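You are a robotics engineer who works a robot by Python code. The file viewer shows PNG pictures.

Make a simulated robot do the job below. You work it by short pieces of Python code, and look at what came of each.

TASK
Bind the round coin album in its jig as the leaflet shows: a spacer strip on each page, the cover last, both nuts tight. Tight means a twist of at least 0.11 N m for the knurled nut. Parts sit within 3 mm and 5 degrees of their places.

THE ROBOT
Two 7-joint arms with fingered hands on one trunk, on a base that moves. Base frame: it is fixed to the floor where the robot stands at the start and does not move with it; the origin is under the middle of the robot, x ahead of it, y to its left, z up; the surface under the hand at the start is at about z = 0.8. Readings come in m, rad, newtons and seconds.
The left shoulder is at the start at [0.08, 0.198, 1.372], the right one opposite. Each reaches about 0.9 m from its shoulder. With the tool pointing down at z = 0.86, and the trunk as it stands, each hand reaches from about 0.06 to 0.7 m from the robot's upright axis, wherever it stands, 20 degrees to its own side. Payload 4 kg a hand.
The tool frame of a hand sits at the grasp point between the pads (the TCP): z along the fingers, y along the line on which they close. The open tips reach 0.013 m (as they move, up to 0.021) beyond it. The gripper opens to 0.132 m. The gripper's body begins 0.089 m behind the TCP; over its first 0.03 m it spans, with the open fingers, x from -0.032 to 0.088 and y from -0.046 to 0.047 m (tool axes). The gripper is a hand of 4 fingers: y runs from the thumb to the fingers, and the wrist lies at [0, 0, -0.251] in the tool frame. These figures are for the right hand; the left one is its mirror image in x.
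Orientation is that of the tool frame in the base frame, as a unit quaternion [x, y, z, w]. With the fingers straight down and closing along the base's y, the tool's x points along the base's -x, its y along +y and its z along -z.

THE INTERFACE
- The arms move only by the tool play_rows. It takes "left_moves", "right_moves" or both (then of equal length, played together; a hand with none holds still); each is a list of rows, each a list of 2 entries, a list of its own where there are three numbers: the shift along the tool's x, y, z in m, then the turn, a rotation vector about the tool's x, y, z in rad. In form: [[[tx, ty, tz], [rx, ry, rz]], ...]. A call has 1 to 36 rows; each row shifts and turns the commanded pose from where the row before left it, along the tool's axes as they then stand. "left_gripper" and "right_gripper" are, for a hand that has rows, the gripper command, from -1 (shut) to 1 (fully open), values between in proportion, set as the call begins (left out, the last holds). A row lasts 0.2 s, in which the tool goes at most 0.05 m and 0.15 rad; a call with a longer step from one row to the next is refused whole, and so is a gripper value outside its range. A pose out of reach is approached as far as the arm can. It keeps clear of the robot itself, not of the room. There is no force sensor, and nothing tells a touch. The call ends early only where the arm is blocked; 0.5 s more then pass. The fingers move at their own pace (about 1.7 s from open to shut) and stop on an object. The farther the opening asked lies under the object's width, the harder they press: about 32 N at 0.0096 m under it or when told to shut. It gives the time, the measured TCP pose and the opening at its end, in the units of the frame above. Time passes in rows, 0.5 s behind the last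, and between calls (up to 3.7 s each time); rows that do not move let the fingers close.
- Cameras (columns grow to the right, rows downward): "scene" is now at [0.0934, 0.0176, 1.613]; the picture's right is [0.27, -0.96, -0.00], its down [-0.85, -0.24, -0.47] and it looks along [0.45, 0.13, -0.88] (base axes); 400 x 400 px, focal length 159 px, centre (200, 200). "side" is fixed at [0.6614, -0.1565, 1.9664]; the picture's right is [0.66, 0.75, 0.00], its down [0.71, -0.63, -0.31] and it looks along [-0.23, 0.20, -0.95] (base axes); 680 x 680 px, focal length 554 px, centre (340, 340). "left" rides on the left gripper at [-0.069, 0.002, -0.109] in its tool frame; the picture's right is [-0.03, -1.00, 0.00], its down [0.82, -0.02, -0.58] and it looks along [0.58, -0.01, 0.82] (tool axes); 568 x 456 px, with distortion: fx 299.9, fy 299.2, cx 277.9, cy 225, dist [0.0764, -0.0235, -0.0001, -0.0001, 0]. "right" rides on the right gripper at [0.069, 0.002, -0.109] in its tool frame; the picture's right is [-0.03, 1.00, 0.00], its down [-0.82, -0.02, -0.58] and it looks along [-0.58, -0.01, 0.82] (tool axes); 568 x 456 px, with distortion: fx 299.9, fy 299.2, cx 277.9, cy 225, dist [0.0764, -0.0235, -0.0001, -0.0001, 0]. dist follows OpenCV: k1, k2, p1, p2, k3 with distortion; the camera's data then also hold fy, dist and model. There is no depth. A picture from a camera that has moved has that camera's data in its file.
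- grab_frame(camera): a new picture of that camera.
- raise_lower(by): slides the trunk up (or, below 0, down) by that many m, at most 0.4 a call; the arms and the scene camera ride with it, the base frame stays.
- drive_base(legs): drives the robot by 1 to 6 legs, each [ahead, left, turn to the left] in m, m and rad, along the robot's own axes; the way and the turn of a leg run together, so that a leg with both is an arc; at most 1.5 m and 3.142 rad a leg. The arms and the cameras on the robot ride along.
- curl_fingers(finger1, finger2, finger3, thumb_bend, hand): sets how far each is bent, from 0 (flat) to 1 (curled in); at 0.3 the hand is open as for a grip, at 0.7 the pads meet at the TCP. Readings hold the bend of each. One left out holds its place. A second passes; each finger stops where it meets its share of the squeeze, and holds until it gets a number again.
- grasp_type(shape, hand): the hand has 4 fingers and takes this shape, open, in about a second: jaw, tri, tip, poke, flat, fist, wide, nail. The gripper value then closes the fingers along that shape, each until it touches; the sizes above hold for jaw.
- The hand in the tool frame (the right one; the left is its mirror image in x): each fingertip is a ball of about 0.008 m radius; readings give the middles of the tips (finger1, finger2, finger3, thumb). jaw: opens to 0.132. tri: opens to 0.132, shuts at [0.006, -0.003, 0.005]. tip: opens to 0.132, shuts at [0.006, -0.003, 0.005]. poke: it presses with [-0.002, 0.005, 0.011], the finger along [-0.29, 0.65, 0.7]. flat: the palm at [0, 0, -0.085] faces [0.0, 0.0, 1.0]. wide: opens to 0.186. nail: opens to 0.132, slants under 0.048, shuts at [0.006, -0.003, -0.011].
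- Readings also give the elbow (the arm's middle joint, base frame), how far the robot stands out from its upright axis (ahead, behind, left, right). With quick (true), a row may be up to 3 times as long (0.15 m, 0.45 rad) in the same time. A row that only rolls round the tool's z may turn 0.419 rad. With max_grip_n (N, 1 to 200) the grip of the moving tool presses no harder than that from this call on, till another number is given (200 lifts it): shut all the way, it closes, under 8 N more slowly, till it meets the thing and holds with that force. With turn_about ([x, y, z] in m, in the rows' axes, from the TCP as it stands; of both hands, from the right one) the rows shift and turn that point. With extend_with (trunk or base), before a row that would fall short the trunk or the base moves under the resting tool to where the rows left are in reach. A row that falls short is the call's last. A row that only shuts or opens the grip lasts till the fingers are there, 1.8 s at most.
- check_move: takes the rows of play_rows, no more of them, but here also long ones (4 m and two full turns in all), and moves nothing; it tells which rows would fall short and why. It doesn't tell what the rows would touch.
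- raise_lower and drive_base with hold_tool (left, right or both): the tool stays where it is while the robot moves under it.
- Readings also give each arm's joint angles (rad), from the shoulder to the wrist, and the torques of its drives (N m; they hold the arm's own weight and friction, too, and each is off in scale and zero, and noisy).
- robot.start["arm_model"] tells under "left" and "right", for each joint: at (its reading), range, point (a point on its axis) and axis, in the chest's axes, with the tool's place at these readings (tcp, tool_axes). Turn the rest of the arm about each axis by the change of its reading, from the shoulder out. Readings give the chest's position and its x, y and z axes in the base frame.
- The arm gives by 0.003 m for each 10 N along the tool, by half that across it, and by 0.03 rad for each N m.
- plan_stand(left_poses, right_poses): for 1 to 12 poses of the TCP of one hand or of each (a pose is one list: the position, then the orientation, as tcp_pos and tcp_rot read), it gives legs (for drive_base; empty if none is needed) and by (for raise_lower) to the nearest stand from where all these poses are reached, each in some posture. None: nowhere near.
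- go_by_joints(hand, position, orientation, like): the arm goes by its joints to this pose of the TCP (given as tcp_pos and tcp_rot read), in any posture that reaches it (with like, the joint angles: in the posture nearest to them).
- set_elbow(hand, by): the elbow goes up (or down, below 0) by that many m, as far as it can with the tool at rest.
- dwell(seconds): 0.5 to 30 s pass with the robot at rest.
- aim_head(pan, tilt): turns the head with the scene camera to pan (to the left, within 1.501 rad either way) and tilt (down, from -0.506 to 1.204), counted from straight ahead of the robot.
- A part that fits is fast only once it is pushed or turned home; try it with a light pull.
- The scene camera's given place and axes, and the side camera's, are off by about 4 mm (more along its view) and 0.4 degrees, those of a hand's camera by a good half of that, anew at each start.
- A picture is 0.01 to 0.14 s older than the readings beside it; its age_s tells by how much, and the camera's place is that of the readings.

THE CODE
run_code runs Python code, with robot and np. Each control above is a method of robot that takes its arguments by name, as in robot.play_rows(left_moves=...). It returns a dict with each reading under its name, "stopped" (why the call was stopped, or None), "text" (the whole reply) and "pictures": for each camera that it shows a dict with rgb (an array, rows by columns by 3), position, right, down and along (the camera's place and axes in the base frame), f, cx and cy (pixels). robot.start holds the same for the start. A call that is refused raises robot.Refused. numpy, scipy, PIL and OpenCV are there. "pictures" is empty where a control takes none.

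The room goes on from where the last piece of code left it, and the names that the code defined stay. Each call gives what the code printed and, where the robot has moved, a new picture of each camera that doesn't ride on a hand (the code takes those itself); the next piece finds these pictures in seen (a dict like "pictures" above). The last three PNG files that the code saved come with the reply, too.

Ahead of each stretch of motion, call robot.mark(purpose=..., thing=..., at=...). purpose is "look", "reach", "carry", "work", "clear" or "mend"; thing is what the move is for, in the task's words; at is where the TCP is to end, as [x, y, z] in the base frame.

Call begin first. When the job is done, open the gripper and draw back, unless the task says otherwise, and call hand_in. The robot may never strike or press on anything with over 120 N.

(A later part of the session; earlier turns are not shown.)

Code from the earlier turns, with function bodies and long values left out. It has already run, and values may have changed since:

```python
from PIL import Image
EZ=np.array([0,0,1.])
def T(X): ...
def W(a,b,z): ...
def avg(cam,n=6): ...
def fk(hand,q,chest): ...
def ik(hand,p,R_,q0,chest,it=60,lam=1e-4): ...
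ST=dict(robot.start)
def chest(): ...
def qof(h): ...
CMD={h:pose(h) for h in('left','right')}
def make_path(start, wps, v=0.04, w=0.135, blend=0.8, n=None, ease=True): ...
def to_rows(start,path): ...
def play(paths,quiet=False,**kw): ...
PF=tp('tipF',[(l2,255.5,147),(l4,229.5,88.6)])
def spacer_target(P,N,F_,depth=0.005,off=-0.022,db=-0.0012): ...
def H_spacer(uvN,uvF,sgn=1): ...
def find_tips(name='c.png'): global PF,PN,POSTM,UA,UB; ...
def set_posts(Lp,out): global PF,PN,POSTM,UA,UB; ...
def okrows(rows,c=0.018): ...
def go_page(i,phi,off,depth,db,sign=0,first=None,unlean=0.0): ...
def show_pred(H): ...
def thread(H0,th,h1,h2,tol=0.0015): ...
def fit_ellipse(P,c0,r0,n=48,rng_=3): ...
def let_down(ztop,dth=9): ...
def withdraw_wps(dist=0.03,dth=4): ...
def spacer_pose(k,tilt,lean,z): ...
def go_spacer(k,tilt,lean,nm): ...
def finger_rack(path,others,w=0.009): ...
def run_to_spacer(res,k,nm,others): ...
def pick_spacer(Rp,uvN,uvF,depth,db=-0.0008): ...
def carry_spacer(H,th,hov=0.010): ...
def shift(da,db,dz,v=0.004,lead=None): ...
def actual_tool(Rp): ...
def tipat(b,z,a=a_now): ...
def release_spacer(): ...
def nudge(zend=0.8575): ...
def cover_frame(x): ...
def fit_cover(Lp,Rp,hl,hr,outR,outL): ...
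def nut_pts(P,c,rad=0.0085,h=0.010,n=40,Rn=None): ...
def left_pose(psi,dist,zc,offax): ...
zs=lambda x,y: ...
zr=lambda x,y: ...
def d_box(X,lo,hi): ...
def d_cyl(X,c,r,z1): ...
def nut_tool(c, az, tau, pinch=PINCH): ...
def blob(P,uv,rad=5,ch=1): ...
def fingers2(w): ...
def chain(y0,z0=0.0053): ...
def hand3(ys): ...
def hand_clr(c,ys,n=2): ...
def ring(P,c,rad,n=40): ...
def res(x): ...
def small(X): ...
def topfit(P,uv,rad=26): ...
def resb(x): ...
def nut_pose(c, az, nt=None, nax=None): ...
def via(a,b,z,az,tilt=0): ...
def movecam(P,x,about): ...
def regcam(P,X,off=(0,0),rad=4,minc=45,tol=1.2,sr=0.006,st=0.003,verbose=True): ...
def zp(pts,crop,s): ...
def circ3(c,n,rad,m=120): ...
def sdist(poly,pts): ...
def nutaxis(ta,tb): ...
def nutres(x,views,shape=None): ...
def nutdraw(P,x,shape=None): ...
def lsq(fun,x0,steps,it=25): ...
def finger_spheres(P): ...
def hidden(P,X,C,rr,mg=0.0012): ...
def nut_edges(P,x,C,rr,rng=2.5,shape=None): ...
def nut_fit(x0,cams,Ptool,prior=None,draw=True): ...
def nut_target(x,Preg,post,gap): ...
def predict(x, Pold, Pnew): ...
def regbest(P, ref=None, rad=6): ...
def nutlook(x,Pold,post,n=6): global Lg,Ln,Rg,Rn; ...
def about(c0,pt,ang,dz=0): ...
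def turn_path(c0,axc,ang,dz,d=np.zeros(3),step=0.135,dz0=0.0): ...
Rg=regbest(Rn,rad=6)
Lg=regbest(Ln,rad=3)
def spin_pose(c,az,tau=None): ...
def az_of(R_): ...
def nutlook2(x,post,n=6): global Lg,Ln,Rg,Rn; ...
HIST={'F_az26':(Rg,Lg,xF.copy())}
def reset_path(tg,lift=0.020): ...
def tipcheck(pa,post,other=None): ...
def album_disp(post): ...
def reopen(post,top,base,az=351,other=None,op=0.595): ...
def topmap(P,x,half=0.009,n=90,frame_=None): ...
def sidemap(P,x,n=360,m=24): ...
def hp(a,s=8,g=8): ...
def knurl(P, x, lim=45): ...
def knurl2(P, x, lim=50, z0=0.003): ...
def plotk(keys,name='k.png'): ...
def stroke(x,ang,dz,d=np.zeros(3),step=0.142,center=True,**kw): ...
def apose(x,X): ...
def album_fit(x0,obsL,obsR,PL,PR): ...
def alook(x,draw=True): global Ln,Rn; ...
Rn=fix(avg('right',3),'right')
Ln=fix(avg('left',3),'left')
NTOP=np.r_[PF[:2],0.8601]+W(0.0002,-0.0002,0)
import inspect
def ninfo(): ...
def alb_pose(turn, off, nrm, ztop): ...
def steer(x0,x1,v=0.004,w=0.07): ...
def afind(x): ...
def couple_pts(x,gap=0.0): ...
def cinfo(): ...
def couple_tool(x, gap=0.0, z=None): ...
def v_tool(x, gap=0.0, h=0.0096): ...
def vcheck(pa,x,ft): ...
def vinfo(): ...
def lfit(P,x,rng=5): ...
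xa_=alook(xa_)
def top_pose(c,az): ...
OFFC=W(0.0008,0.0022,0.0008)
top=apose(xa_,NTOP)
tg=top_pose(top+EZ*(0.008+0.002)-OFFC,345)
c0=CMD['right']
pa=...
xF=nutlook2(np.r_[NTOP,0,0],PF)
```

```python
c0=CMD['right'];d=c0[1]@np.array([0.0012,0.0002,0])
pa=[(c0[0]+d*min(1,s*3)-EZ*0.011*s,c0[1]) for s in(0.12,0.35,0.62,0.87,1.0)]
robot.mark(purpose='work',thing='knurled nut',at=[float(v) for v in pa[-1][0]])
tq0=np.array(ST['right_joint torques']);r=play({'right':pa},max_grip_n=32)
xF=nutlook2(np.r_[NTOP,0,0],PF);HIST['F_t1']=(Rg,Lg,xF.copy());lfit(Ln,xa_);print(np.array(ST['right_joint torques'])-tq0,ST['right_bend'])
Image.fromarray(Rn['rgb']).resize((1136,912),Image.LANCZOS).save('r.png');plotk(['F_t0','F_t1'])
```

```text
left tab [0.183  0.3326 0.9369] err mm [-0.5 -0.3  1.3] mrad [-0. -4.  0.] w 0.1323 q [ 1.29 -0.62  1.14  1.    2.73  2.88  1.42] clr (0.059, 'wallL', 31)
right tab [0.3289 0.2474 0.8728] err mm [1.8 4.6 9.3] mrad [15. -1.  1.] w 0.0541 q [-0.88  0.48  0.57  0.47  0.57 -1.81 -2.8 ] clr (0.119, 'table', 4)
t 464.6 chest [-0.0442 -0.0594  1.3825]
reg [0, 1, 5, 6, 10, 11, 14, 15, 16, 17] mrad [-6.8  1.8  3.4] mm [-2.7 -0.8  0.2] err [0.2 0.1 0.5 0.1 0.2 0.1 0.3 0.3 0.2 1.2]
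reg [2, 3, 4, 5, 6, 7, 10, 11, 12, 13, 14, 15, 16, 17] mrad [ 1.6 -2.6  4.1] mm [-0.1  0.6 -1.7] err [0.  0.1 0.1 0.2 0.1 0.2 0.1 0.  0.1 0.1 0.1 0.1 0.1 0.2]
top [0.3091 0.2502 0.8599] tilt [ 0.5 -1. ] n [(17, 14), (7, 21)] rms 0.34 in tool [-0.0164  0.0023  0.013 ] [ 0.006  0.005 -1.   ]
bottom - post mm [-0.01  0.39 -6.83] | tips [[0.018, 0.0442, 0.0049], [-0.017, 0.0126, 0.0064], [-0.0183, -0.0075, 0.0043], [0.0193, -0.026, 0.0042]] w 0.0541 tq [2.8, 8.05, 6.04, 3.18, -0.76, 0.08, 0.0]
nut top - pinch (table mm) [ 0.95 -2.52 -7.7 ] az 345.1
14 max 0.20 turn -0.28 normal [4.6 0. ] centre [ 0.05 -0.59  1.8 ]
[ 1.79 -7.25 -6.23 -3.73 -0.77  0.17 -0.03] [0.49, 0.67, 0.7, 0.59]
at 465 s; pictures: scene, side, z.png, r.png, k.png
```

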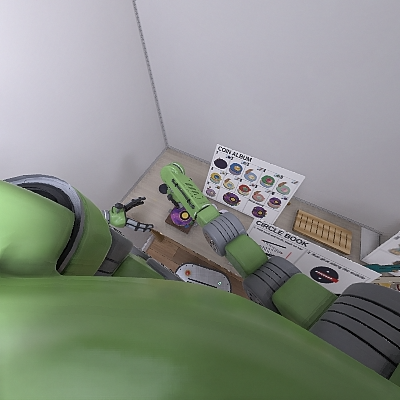

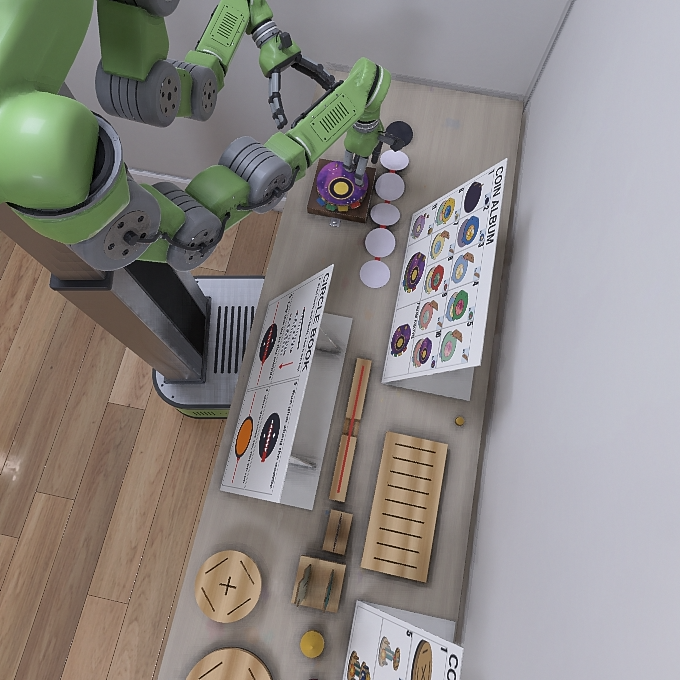

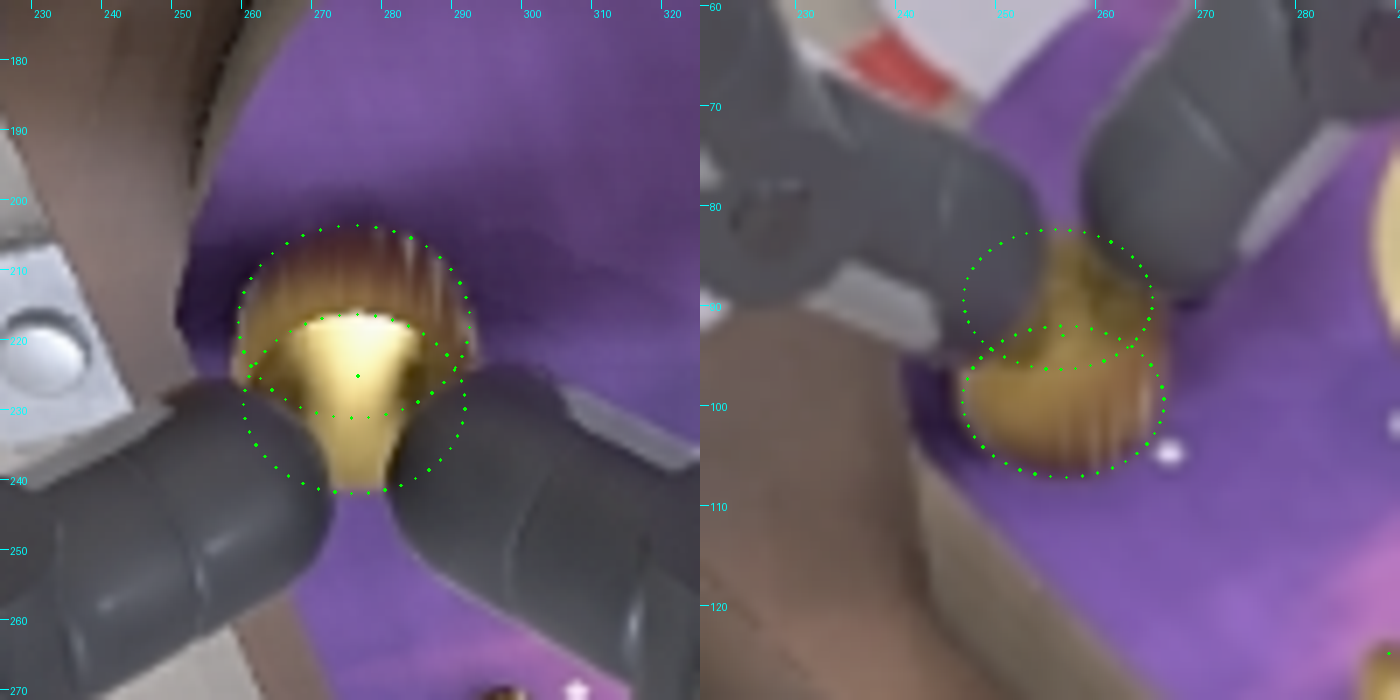

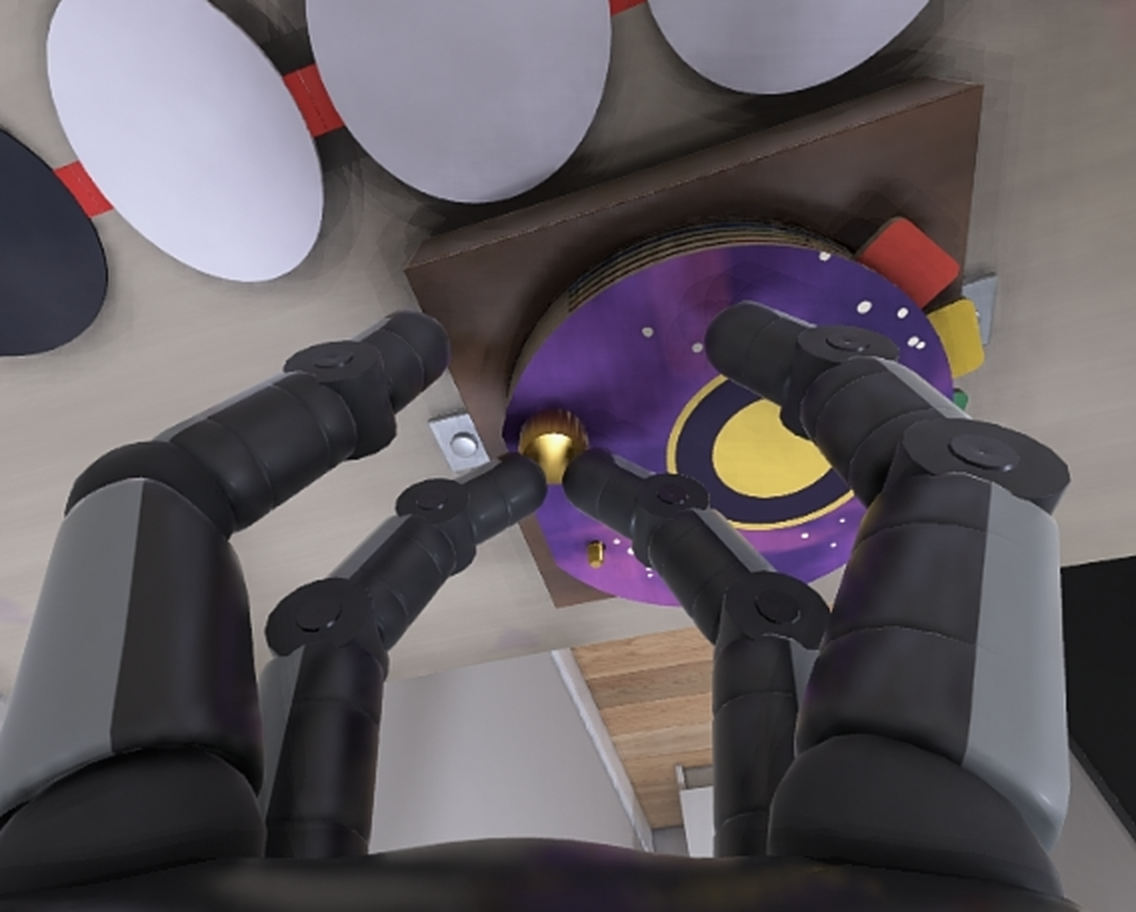

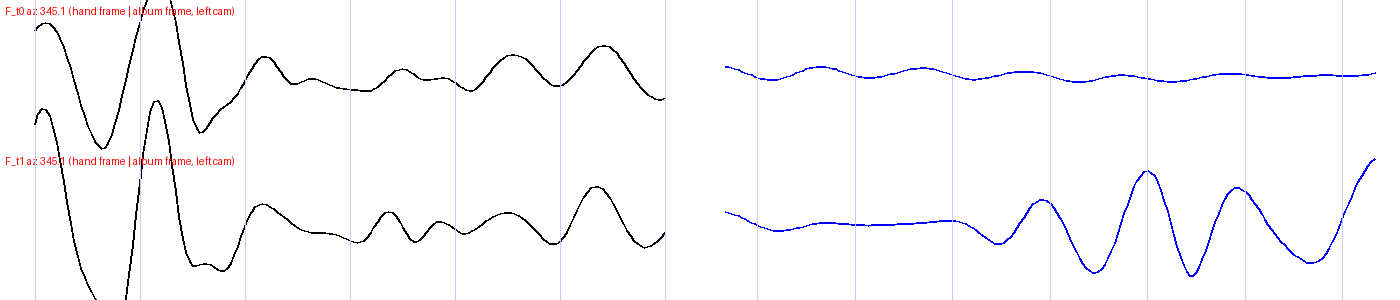

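```python
rs=[robot.grab_frame(camera='left') for i in range(6)]
print(rs[0].keys());print([r_.get('right_joint torques') for r_ in rs],[r_.get('time') for r_ in rs])
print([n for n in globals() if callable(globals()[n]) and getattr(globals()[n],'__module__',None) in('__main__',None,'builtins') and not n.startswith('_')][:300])
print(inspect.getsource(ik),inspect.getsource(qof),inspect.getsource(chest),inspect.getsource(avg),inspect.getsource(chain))
```

```text
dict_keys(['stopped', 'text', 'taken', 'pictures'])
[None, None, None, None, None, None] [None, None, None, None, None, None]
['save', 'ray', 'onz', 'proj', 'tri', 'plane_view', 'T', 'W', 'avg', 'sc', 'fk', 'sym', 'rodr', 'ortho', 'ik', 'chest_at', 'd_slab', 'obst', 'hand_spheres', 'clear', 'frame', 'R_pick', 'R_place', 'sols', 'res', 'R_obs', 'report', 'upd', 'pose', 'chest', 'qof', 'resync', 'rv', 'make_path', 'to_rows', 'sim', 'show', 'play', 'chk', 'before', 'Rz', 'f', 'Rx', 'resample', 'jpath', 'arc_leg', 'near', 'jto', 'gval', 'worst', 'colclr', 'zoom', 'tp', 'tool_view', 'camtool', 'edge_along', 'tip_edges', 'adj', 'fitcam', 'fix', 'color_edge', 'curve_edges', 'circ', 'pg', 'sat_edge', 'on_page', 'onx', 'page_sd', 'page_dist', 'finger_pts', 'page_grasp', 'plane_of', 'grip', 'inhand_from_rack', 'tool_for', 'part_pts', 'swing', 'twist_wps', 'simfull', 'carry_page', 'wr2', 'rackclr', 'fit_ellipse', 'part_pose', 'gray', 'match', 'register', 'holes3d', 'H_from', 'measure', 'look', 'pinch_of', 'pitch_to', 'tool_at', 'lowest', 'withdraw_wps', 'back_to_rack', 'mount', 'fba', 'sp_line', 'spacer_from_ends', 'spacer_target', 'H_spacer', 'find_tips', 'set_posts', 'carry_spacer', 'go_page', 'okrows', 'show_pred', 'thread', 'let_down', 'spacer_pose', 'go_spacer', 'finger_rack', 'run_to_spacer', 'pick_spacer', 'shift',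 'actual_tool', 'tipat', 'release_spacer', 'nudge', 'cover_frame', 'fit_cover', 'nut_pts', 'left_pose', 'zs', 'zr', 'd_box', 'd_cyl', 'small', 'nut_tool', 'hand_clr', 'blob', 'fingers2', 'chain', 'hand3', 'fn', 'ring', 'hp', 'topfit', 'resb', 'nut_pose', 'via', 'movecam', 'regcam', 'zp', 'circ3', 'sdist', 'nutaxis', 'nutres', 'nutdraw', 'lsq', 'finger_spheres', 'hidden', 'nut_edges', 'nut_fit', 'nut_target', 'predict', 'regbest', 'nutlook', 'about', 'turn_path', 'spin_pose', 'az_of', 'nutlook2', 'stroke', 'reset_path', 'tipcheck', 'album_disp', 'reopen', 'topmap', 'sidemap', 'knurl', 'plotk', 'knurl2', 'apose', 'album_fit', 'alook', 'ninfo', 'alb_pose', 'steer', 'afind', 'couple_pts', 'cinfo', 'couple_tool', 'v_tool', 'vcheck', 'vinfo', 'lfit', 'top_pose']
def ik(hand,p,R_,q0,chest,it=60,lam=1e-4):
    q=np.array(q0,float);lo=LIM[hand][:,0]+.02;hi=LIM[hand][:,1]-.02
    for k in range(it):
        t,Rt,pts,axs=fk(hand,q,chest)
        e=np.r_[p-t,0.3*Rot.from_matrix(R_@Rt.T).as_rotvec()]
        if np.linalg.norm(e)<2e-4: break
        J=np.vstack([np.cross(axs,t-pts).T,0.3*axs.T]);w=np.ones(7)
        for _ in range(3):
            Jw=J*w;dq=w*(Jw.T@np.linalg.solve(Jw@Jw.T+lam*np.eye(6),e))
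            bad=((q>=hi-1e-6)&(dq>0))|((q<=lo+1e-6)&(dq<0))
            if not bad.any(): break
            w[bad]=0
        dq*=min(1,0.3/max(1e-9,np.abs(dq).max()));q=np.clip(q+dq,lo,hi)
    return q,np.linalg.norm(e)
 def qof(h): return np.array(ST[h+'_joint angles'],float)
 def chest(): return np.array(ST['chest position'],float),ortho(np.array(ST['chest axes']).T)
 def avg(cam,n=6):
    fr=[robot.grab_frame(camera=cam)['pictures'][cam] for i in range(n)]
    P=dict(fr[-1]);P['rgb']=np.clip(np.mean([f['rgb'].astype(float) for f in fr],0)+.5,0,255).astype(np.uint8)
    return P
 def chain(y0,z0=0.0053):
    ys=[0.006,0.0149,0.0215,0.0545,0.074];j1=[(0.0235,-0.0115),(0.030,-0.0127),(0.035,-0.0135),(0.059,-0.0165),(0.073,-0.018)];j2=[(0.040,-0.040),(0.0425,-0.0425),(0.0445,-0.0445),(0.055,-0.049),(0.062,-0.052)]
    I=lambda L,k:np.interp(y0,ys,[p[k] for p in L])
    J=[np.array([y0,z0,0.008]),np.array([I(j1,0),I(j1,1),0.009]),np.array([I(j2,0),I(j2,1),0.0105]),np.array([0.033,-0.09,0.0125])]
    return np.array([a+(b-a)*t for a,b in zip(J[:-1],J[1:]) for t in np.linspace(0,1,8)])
at 465 s; pictures: none, as the robot has not moved
```

```python
def wrench(dtq,pt):
    t,Rt,pts,axs=fk('right',qof('right'),chest());J=np.vstack([np.cross(axs,pt-pts).T,axs.T]);sd=np.array([.5,.7,.5,.3,.1,.1,.03])
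    # force at the contact and a twist about the vertical
    A=np.c_[J[:3].T,J[5]]/sd[:,None];w_=np.linalg.lstsq(A,dtq/sd,rcond=None)[0]
    print('hand presses with (a,b,z) N',np.round(T(w_[:3]),1),'twist cw %.3f'%-w_[3],'resid',np.round(dtq-np.c_[J[:3].T,J[5]]@w_,2));return w_
tqF=np.array([1.1,15.0,12.3,6.85,-0.03,-0.18,-0.01])
wrench(np.array(ST['right_joint torques'])-tqF,NTOP)
def twist(ang,dz=0,d=np.zeros(3),step=0.1,**kw):
    c0=CMD['right'];axc=c0[0]+c0[1]@np.array([-0.0179,0,0.013]);pa=turn_path(c0,axc,np.radians(ang),dz,d=d,step=step)
    r=robot.check_move(right_moves=to_rows(c0,pa));assert r['text'].startswith('every'),r['text']
    robot.mark(purpose='work',thing='knurled nut',at=[float(v) for v in pa[-1][0]])
    return play({'right':pa},**kw)
r=twist(8,d=CMD['right'][1]@np.array([0.0008,0.002,0]))
wrench(np.array(ST['right_joint torques'])-tqF,NTOP)
xF=nutlook2(np.r_[NTOP,0,0],PF);HIST['F_t2']=(Rg,Lg,xF.copy());lfit(Ln,xa_);plotk(['F_t0','F_t1','F_t2'])
```

```text
hand presses with (a,b,z) N [  3.    1.8 -15.7] twist cw -0.025 resid [ 0.69 -0.06 -0.13  0.06  0.06  0.   -0.  ]
left tab [0.1828 0.3332 0.9368] err mm [-0.7  0.3  1.2] mrad [-1. -3. -2.] w 0.1323 q [ 1.29 -0.62  1.15  1.    2.73  2.88  1.42] clr (0.058, 'wallL', 31)
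right tab [0.3277 0.2435 0.8723] err mm [1.1 5.1 8.8] mrad [17. -4. -5.] w 0.0541 q [-0.88  0.44  0.61  0.47  0.58 -1.81 -2.66] clr (0.117, 'table', 4)
t 465.7 chest [-0.0444 -0.0583  1.3816]
hand presses with (a,b,z) N [  4.5   0.2 -13.6] twist cw 0.035 resid [-0.07  0.89 -0.17 -0.2  -0.01 -0.    0.  ]
reg [0, 1, 2, 9, 10, 11, 12, 15, 16, 17] mrad [-5.4 -1.4  4.3] mm [-3.7  2.   0.7] err [0.3 0.2 0.1 0.4 0.1 0.1 0.5 0.1 0.2 0.1]
reg [2, 3, 4, 5, 6, 7, 10, 11, 12, 15, 17] mrad [ 2.  -1.9  5. ] mm [-0.2  0.7 -1.5] err [0.  0.1 0.1 0.2 0.1 0.1 0.1 0.2 0.2 0.2 0.2]
top [0.309  0.2502 0.8599] tilt [-0.1 -1.6] n [(14, 14), (7, 21)] rms 0.31 in tool [-0.0161  0.0012  0.0129] [ 0.003  0.014 -1.   ]
bottom - post mm [ 0.    0.48 -6.82] | tips [[0.018, 0.0442, 0.0049], [-0.018, 0.0103, 0.0049], [-0.0176, -0.0078, 0.0043], [0.0193, -0.026, 0.0042]] w 0.0541 tq [3.2, 9.71, 6.58, 3.21, -1.33, -0.34, 0.05]
nut top - pinch (table mm) [ 1.32 -1.75 -7.59] az 337.5
11 max 0.26 turn -0.36 normal [5.7 2.1] centre [ 0.14 -0.65  1.62]
at 466 s; pictures: scene, side, t.png, z.png, k.png
```

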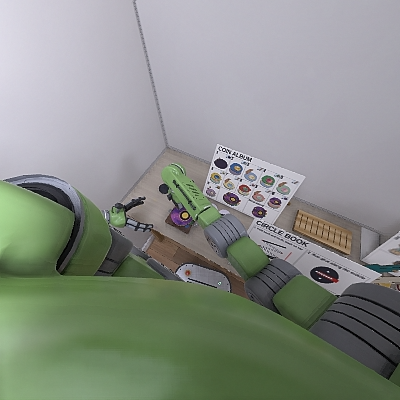

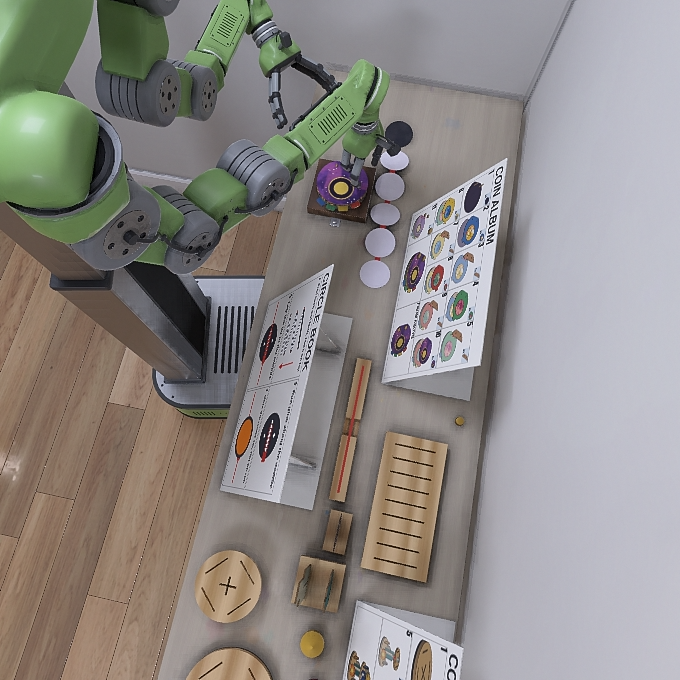

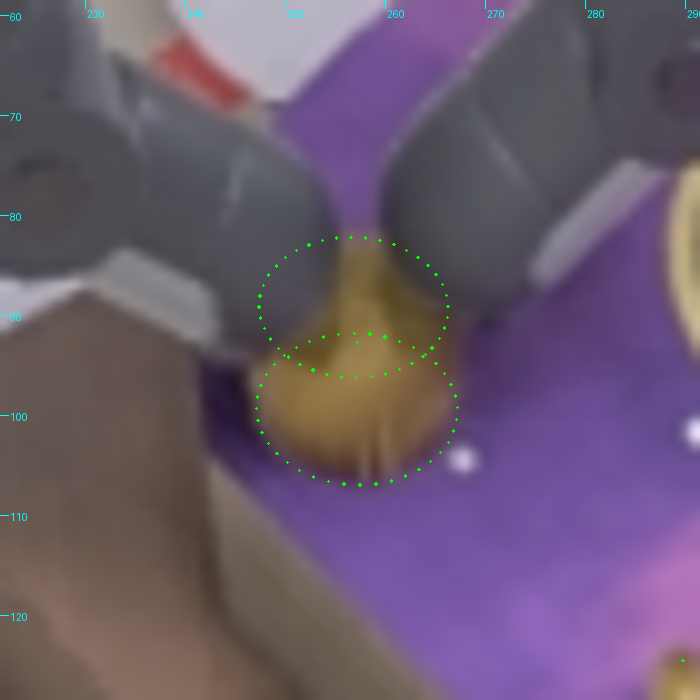

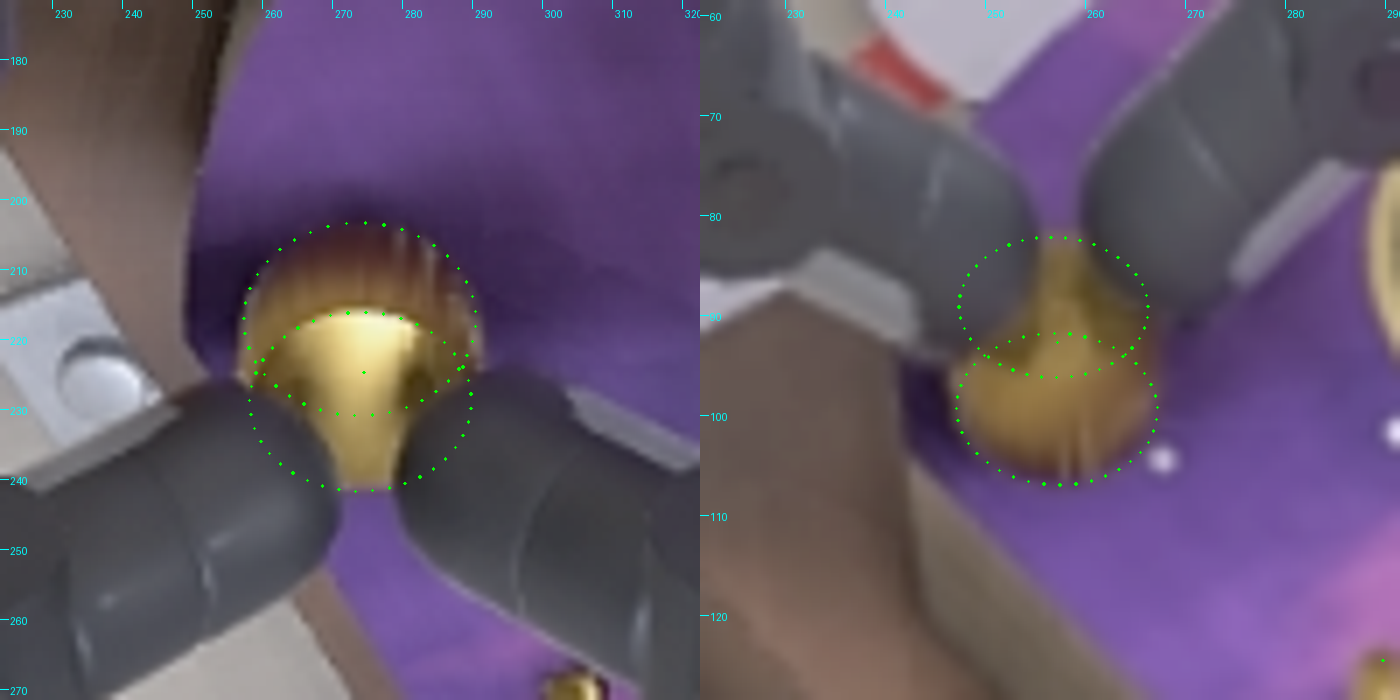

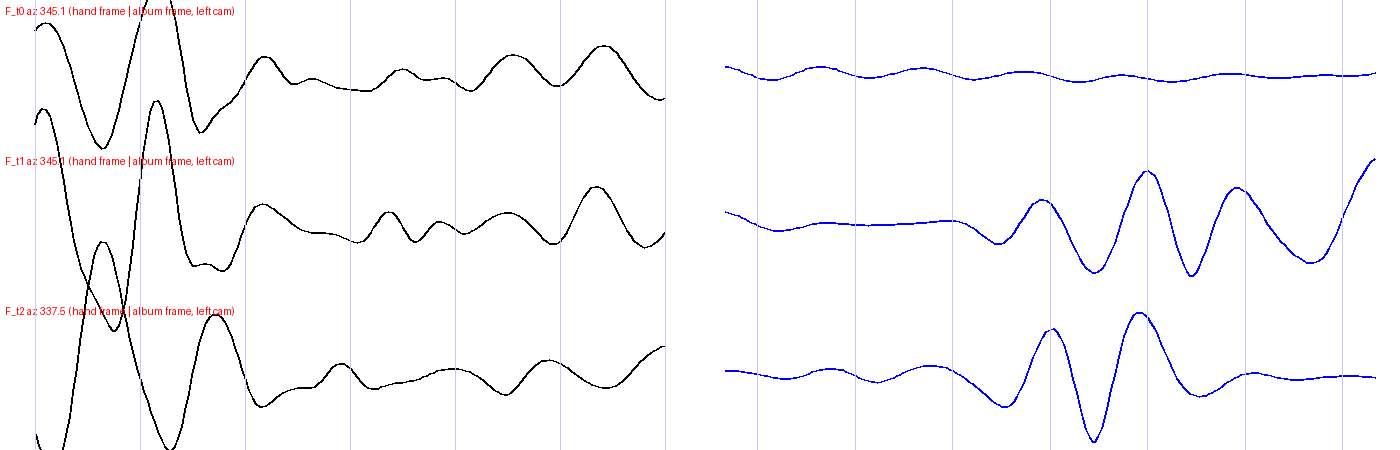

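```python
c0=CMD['right'];axc=c0[0]+c0[1]@np.array([-0.0179,0,0.013]);d=W(-0.0045,-0.0055,0)
pa=[(c0[0]+(d-EZ*0.012)*s,c0[1]) for s in(0.15,0.45,0.8,1.0)]
robot.mark(purpose='work',thing='knurled nut',at=[float(v) for v in pa[-1][0]])
r=play({'right':pa});wrench(np.array(ST['right_joint torques'])-tqF,NTOP)
xF=nutlook2(np.r_[NTOP,0,0],PF);HIST['F_t3']=(Rg,Lg,xF.copy());lfit(Ln,xa_);plotk(['F_t1','F_t2','F_t3'])
```

```text
left tab [0.1826 0.3327 0.9369] err mm [-0.8 -0.3  1.3] mrad [-0. -4.  0.] w 0.1323 q [ 1.29 -0.61  1.14  1.    2.73  2.88  1.42] clr (0.059, 'wallL', 31)
right tab [0.3269 0.2426 0.8723] err mm [ 4.8  9.7 20.8] mrad [31. -8. -1.] w 0.0541 q [-0.87  0.41  0.62  0.49  0.58 -1.8  -2.67] clr (0.116, 'table', 4)
t 466.8 chest [-0.0446 -0.0607  1.3807]
hand presses with (a,b,z) N [  0.3  -1.2 -32.2] twist cw -0.048 resid [ 0.68 -0.16 -0.1   0.07  0.05  0.   -0.  ]
reg [0, 1, 2, 9, 10, 11, 12, 15, 16, 17] mrad [-4.4 -2.1  7.2] mm [-3.1 -0.5  0.9] err [0.3 0.3 0.1 0.5 0.1 0.1 0.6 0.1 0.2 0.2]
reg [2, 3, 4, 5, 6, 7, 10, 11, 12, 13, 14, 15, 17] mrad [ 2.5 -2.   5.9] mm [-0.2  0.7 -1.5] err [0.1 0.1 0.1 0.2 0.1 0.2 0.1 0.  0.1 0.1 0.1 0.2 0. ]
top [0.309  0.2503 0.8599] tilt [-0.6 -0.7] n [(17, 12), (6, 21)] rms 0.29 in tool [-0.0162  0.      0.0122] [-0.013 -0.012 -1.   ]
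bottom - post mm [ 0.06  0.37 -6.8 ] | tips [[0.018, 0.0442, 0.0049], [-0.0181, 0.0099, 0.005], [-0.0182, -0.0089, 0.0049], [0.0193, -0.026, 0.0042]] w 0.0541 tq [2.15, -3.07, -3.39, -3.37, -0.91, -1.01, -0.1]
nut top - pinch (table mm) [ 1.62 -0.51 -6.87] az 337.3
13 max 0.22 turn -0.39 normal [5.  1.9] centre [ 0.26 -0.74  1.45]
at 467 s; pictures: scene, side, t.png, z.png, k.png
```

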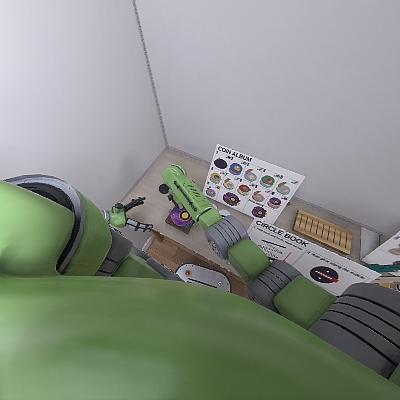

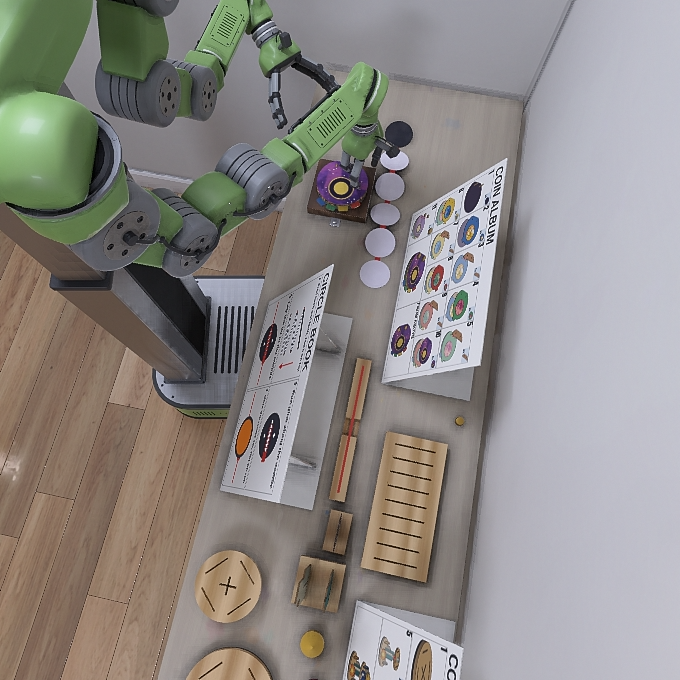

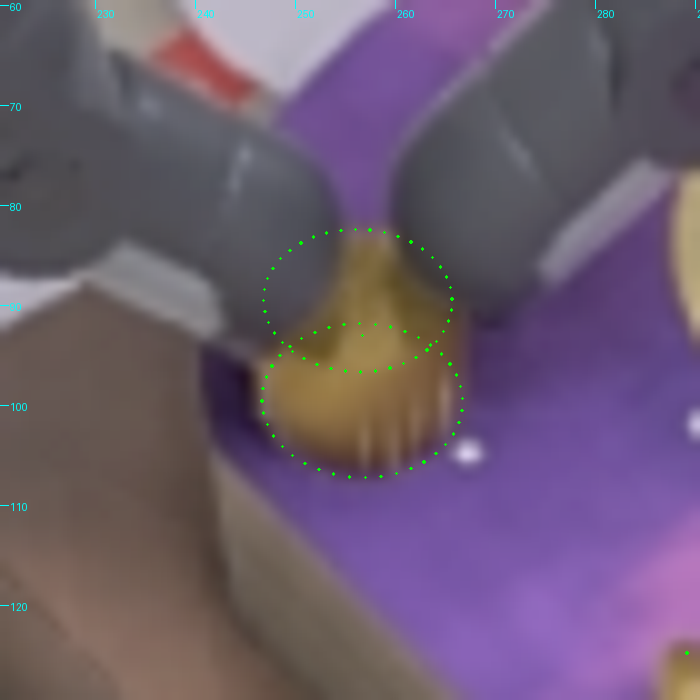

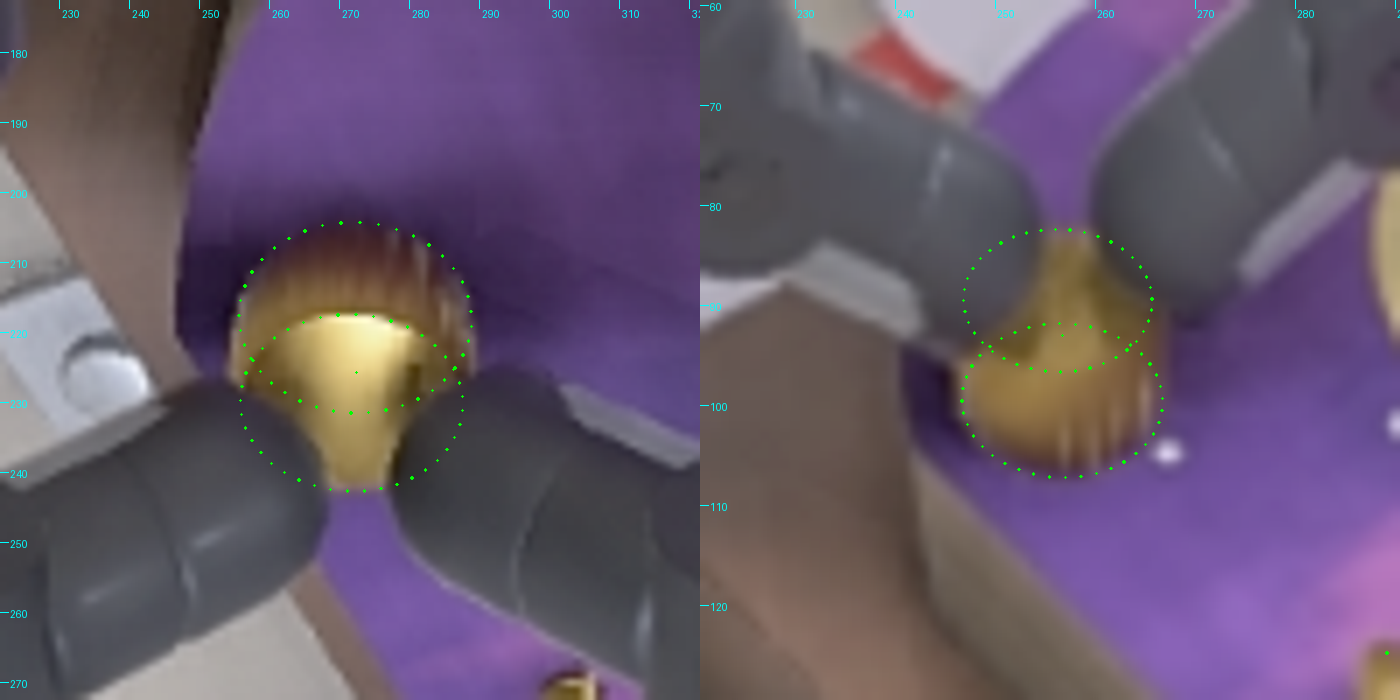

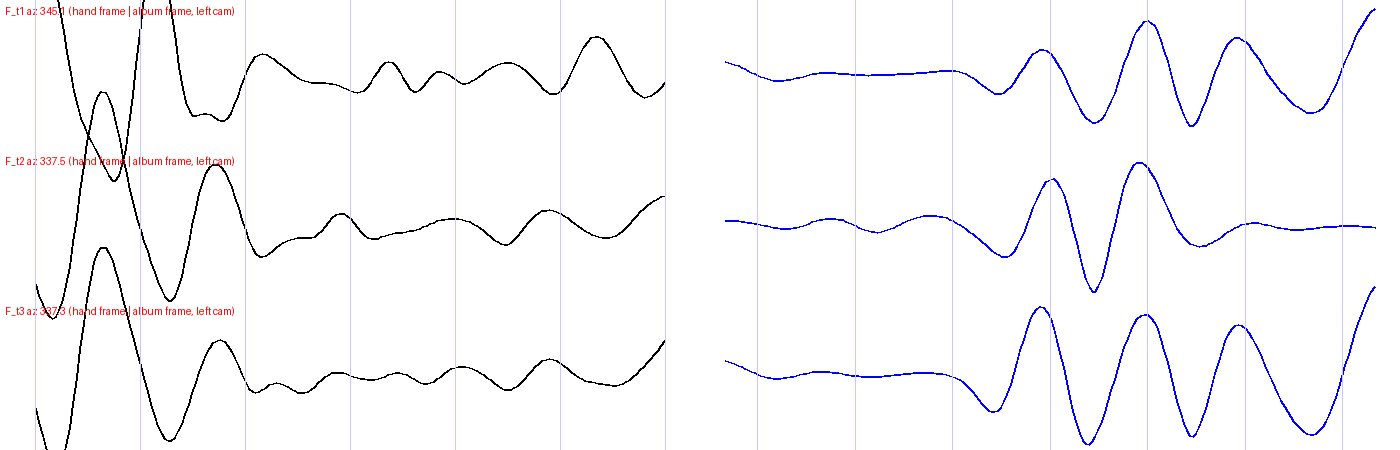

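```python
def twist(ang,dz=0,d=np.zeros(3),step=0.1,ax=-0.0168,**kw):
    c0=CMD['right'];axc=c0[0]+c0[1]@np.array([ax,0,0.013]);pa=turn_path(c0,axc,np.radians(ang),dz,d=d,step=step)
    r=robot.check_move(right_moves=to_rows(c0,pa));assert r['text'].startswith('every'),r['text']
    robot.mark(purpose='work',thing='knurled nut',at=[float(v) for v in pa[-1][0]])
    return play({'right':pa},**kw)
r=twist(8)
wrench(np.array(ST['right_joint torques'])-tqF,NTOP)
xF=nutlook2(np.r_[NTOP,0,0],PF);HIST['F_t4']=(Rg,Lg,xF.copy());lfit(Ln,xa_);plotk(['F_t2','F_t3','F_t4'])
```

```text
left tab [0.1827 0.3324 0.9373] err mm [-0.8 -0.5  1.7] mrad [-4. -3. -2.] w 0.1323 q [ 1.29 -0.61  1.14  1.    2.73  2.88  1.42] clr (0.06, 'wallL', 31)
right tab [0.326  0.2402 0.8706] err mm [ 5.   9.5 19.1] mrad [ 31. -14.  -4.] w 0.0541 q [-0.87  0.39  0.65  0.48  0.58 -1.8  -2.53] clr (0.116, 'table', 4)
t 467.9 chest [-0.0446 -0.0612  1.3806]
hand presses with (a,b,z) N [ -2.    1.5 -33.3] twist cw 0.127 resid [-0.06 -0.14 -0.19  0.15 -0.   -0.01  0.  ]
reg [0, 1, 2, 9, 10, 11, 12, 15, 17] mrad [-6.1 -0.6  6.3] mm [-2.2  1.1  1.9] err [0.2 0.2 0.2 0.4 0.2 0.1 0.6 0.2 0.2]
reg [2, 3, 4, 5, 6, 7, 10, 11, 12, 15, 17] mrad [ 1.3 -1.9  7.8] mm [-0.   0.7 -1.6] err [0.1 0.1 0.1 0.2 0.1 0.1 0.1 0.2 0.1 0.3 0.2]
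top [0.309  0.2502 0.86  ] tilt [ 0.3 -0.5] n [(13, 11), (7, 21)] rms 0.32 in tool [-0.0164 -0.0006  0.0117] [-0.006 -0.021 -1.   ]
bottom - post mm [-0.08  0.32 -6.71] | tips [[0.018, 0.0442, 0.0049], [-0.0181, 0.0099, 0.005], [-0.0182, -0.0089, 0.0049], [0.0193, -0.026, 0.0042]] w 0.0541 tq [-0.16, -3.01, -3.67, -3.35, -0.13, -0.37, 0.1]
nut top - pinch (table mm) [ 1.67 -0.04 -6.43] az 329.6
11 max 0.23 turn -0.50 normal [4.7 0.8] centre [-0.01 -0.62  1.67]
at 468 s; pictures: scene, side, t.png, z.png, k.png
```

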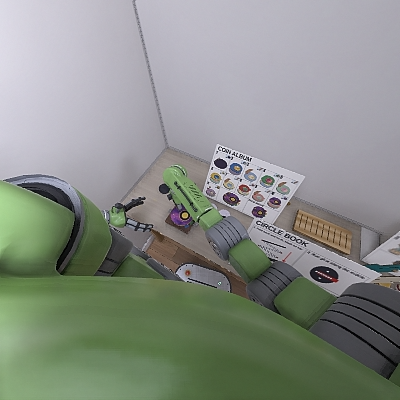

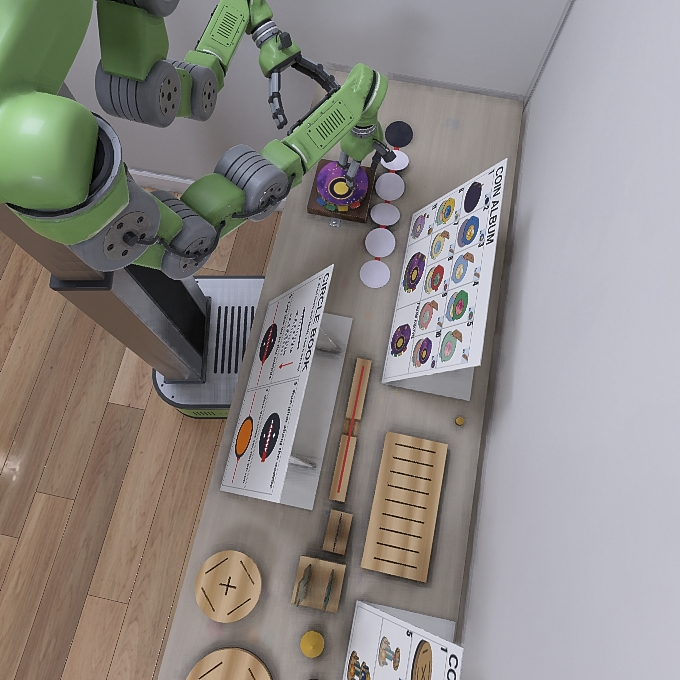

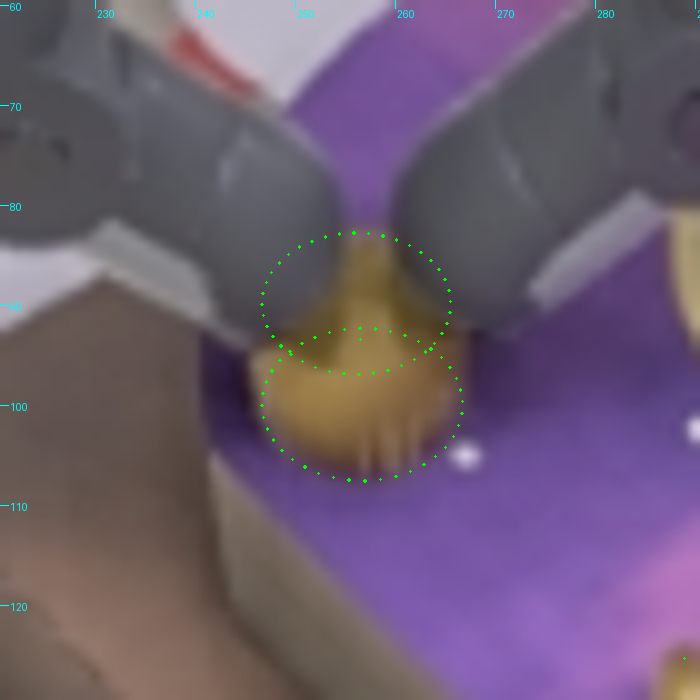

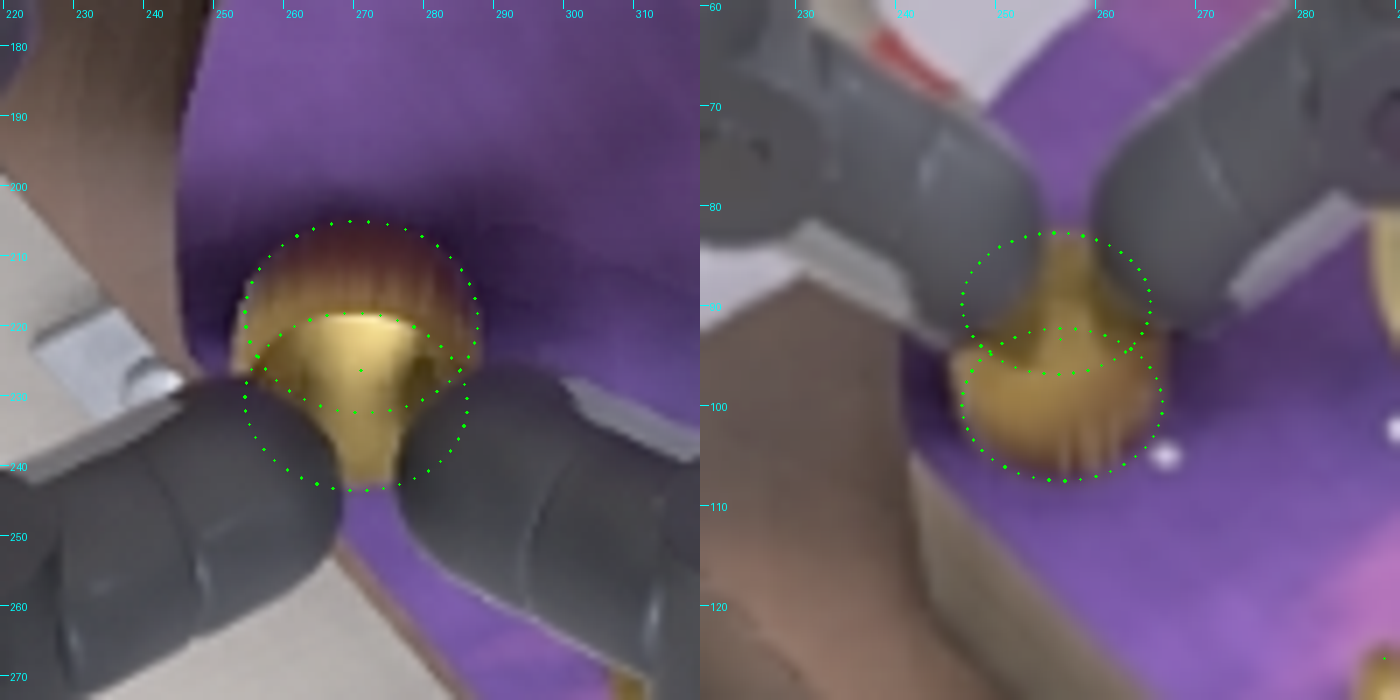

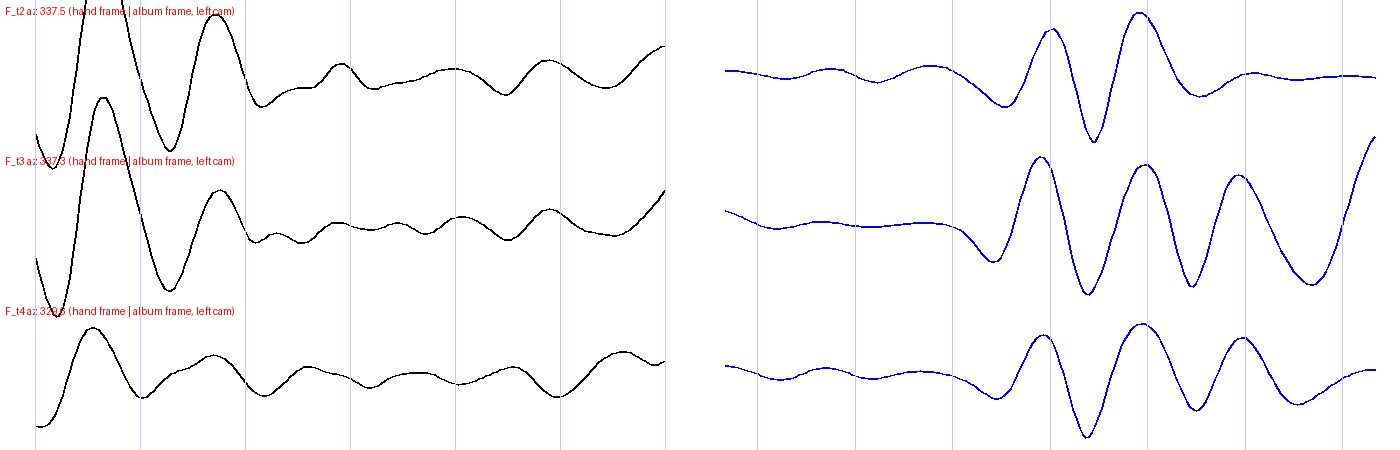

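```python
c0=CMD['right'];d=W(-0.0012,-0.0042,-0.008)
pa=[(c0[0]+d*s,c0[1]) for s in(0.25,0.7,1.0)];c1=pa[-1]
pa+=turn_path(c1,c1[0]+c1[1]@np.array([-0.0168,0,0.013]),np.radians(12),0,step=0.1)
assert robot.check_move(right_moves=to_rows(c0,pa))['text'].startswith('every')
robot.mark(purpose='work',thing='knurled nut',at=[float(v) for v in pa[-1][0]])
r=play({'right':pa});wrench(np.array(ST['right_joint torques'])-tqF,NTOP)
xF=nutlook2(np.r_[NTOP,0,0],PF);HIST['F_t5']=(Rg,Lg,xF.copy());lfit(Ln,xa_);plotk(['F_t3','F_t4','F_t5'])
```

```text
left tab [0.1802 0.3327 0.9376] err mm [-3.3 -0.2  2. ] mrad [-2. -4.  1.] w 0.1323 q [ 1.29 -0.61  1.14  1.    2.73  2.88  1.42] clr (0.06, 'wallL', 31)
right tab [0.3229 0.2345 0.869 ] err mm [ 5.1 10.7 25.5] mrad [ 45. -26.  -5.] w 0.0541 q [-0.87  0.34  0.7   0.5   0.57 -1.79 -2.33] clr (0.114, 'table', 4)
t 469.6 chest [-0.0462 -0.0613  1.3804]
hand presses with (a,b,z) N [ -0.2  -1.9 -41. ] twist cw 0.152 resid [ 0.16  0.28 -0.32  0.08  0.02 -0.01 -0.  ]
reg [0, 1, 2, 3, 9, 10, 11, 12, 13, 17] mrad [-7.1  1.1 19.9] mm [-1.5  0.5  0.7] err [0.4 0.4 0.1 0.4 0.3 0.2 0.2 0.7 0.5 0.4]
reg [1, 2, 3, 4, 5, 6, 7, 15, 17] mrad [ 2.5 -5.3 12.4] mm [ 0.1 -0.2  0.9] err [0.2 0.  0.1 0.1 0.3 0.1 0.2 0.2 0.2]
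top [0.3089 0.25   0.86  ] tilt [-0.  -1.5] n [(10, 15), (9, 20)] rms 0.33 in tool [-0.0168 -0.0026  0.0104] [-0.008 -0.016 -1.   ]
bottom - post mm [-0.19  0.24 -6.68] | tips [[0.018, 0.0442, 0.0049], [-0.0186, 0.0076, 0.0048], [-0.0172, -0.0108, 0.0034], [0.0193, -0.026, 0.0042]] w 0.0541 tq [1.71, -7.89, -8.6, -6.87, -1.07, -1.57, 0.08]
nut top - pinch (table mm) [ 2.64  1.4  -5.02] az 318.6
9 max 0.21 turn -0.97 normal [12.5 -1.9] centre [-0.44  0.38 -0.6 ]
at 470 s; pictures: scene, side, t.png, z.png, k.png
```

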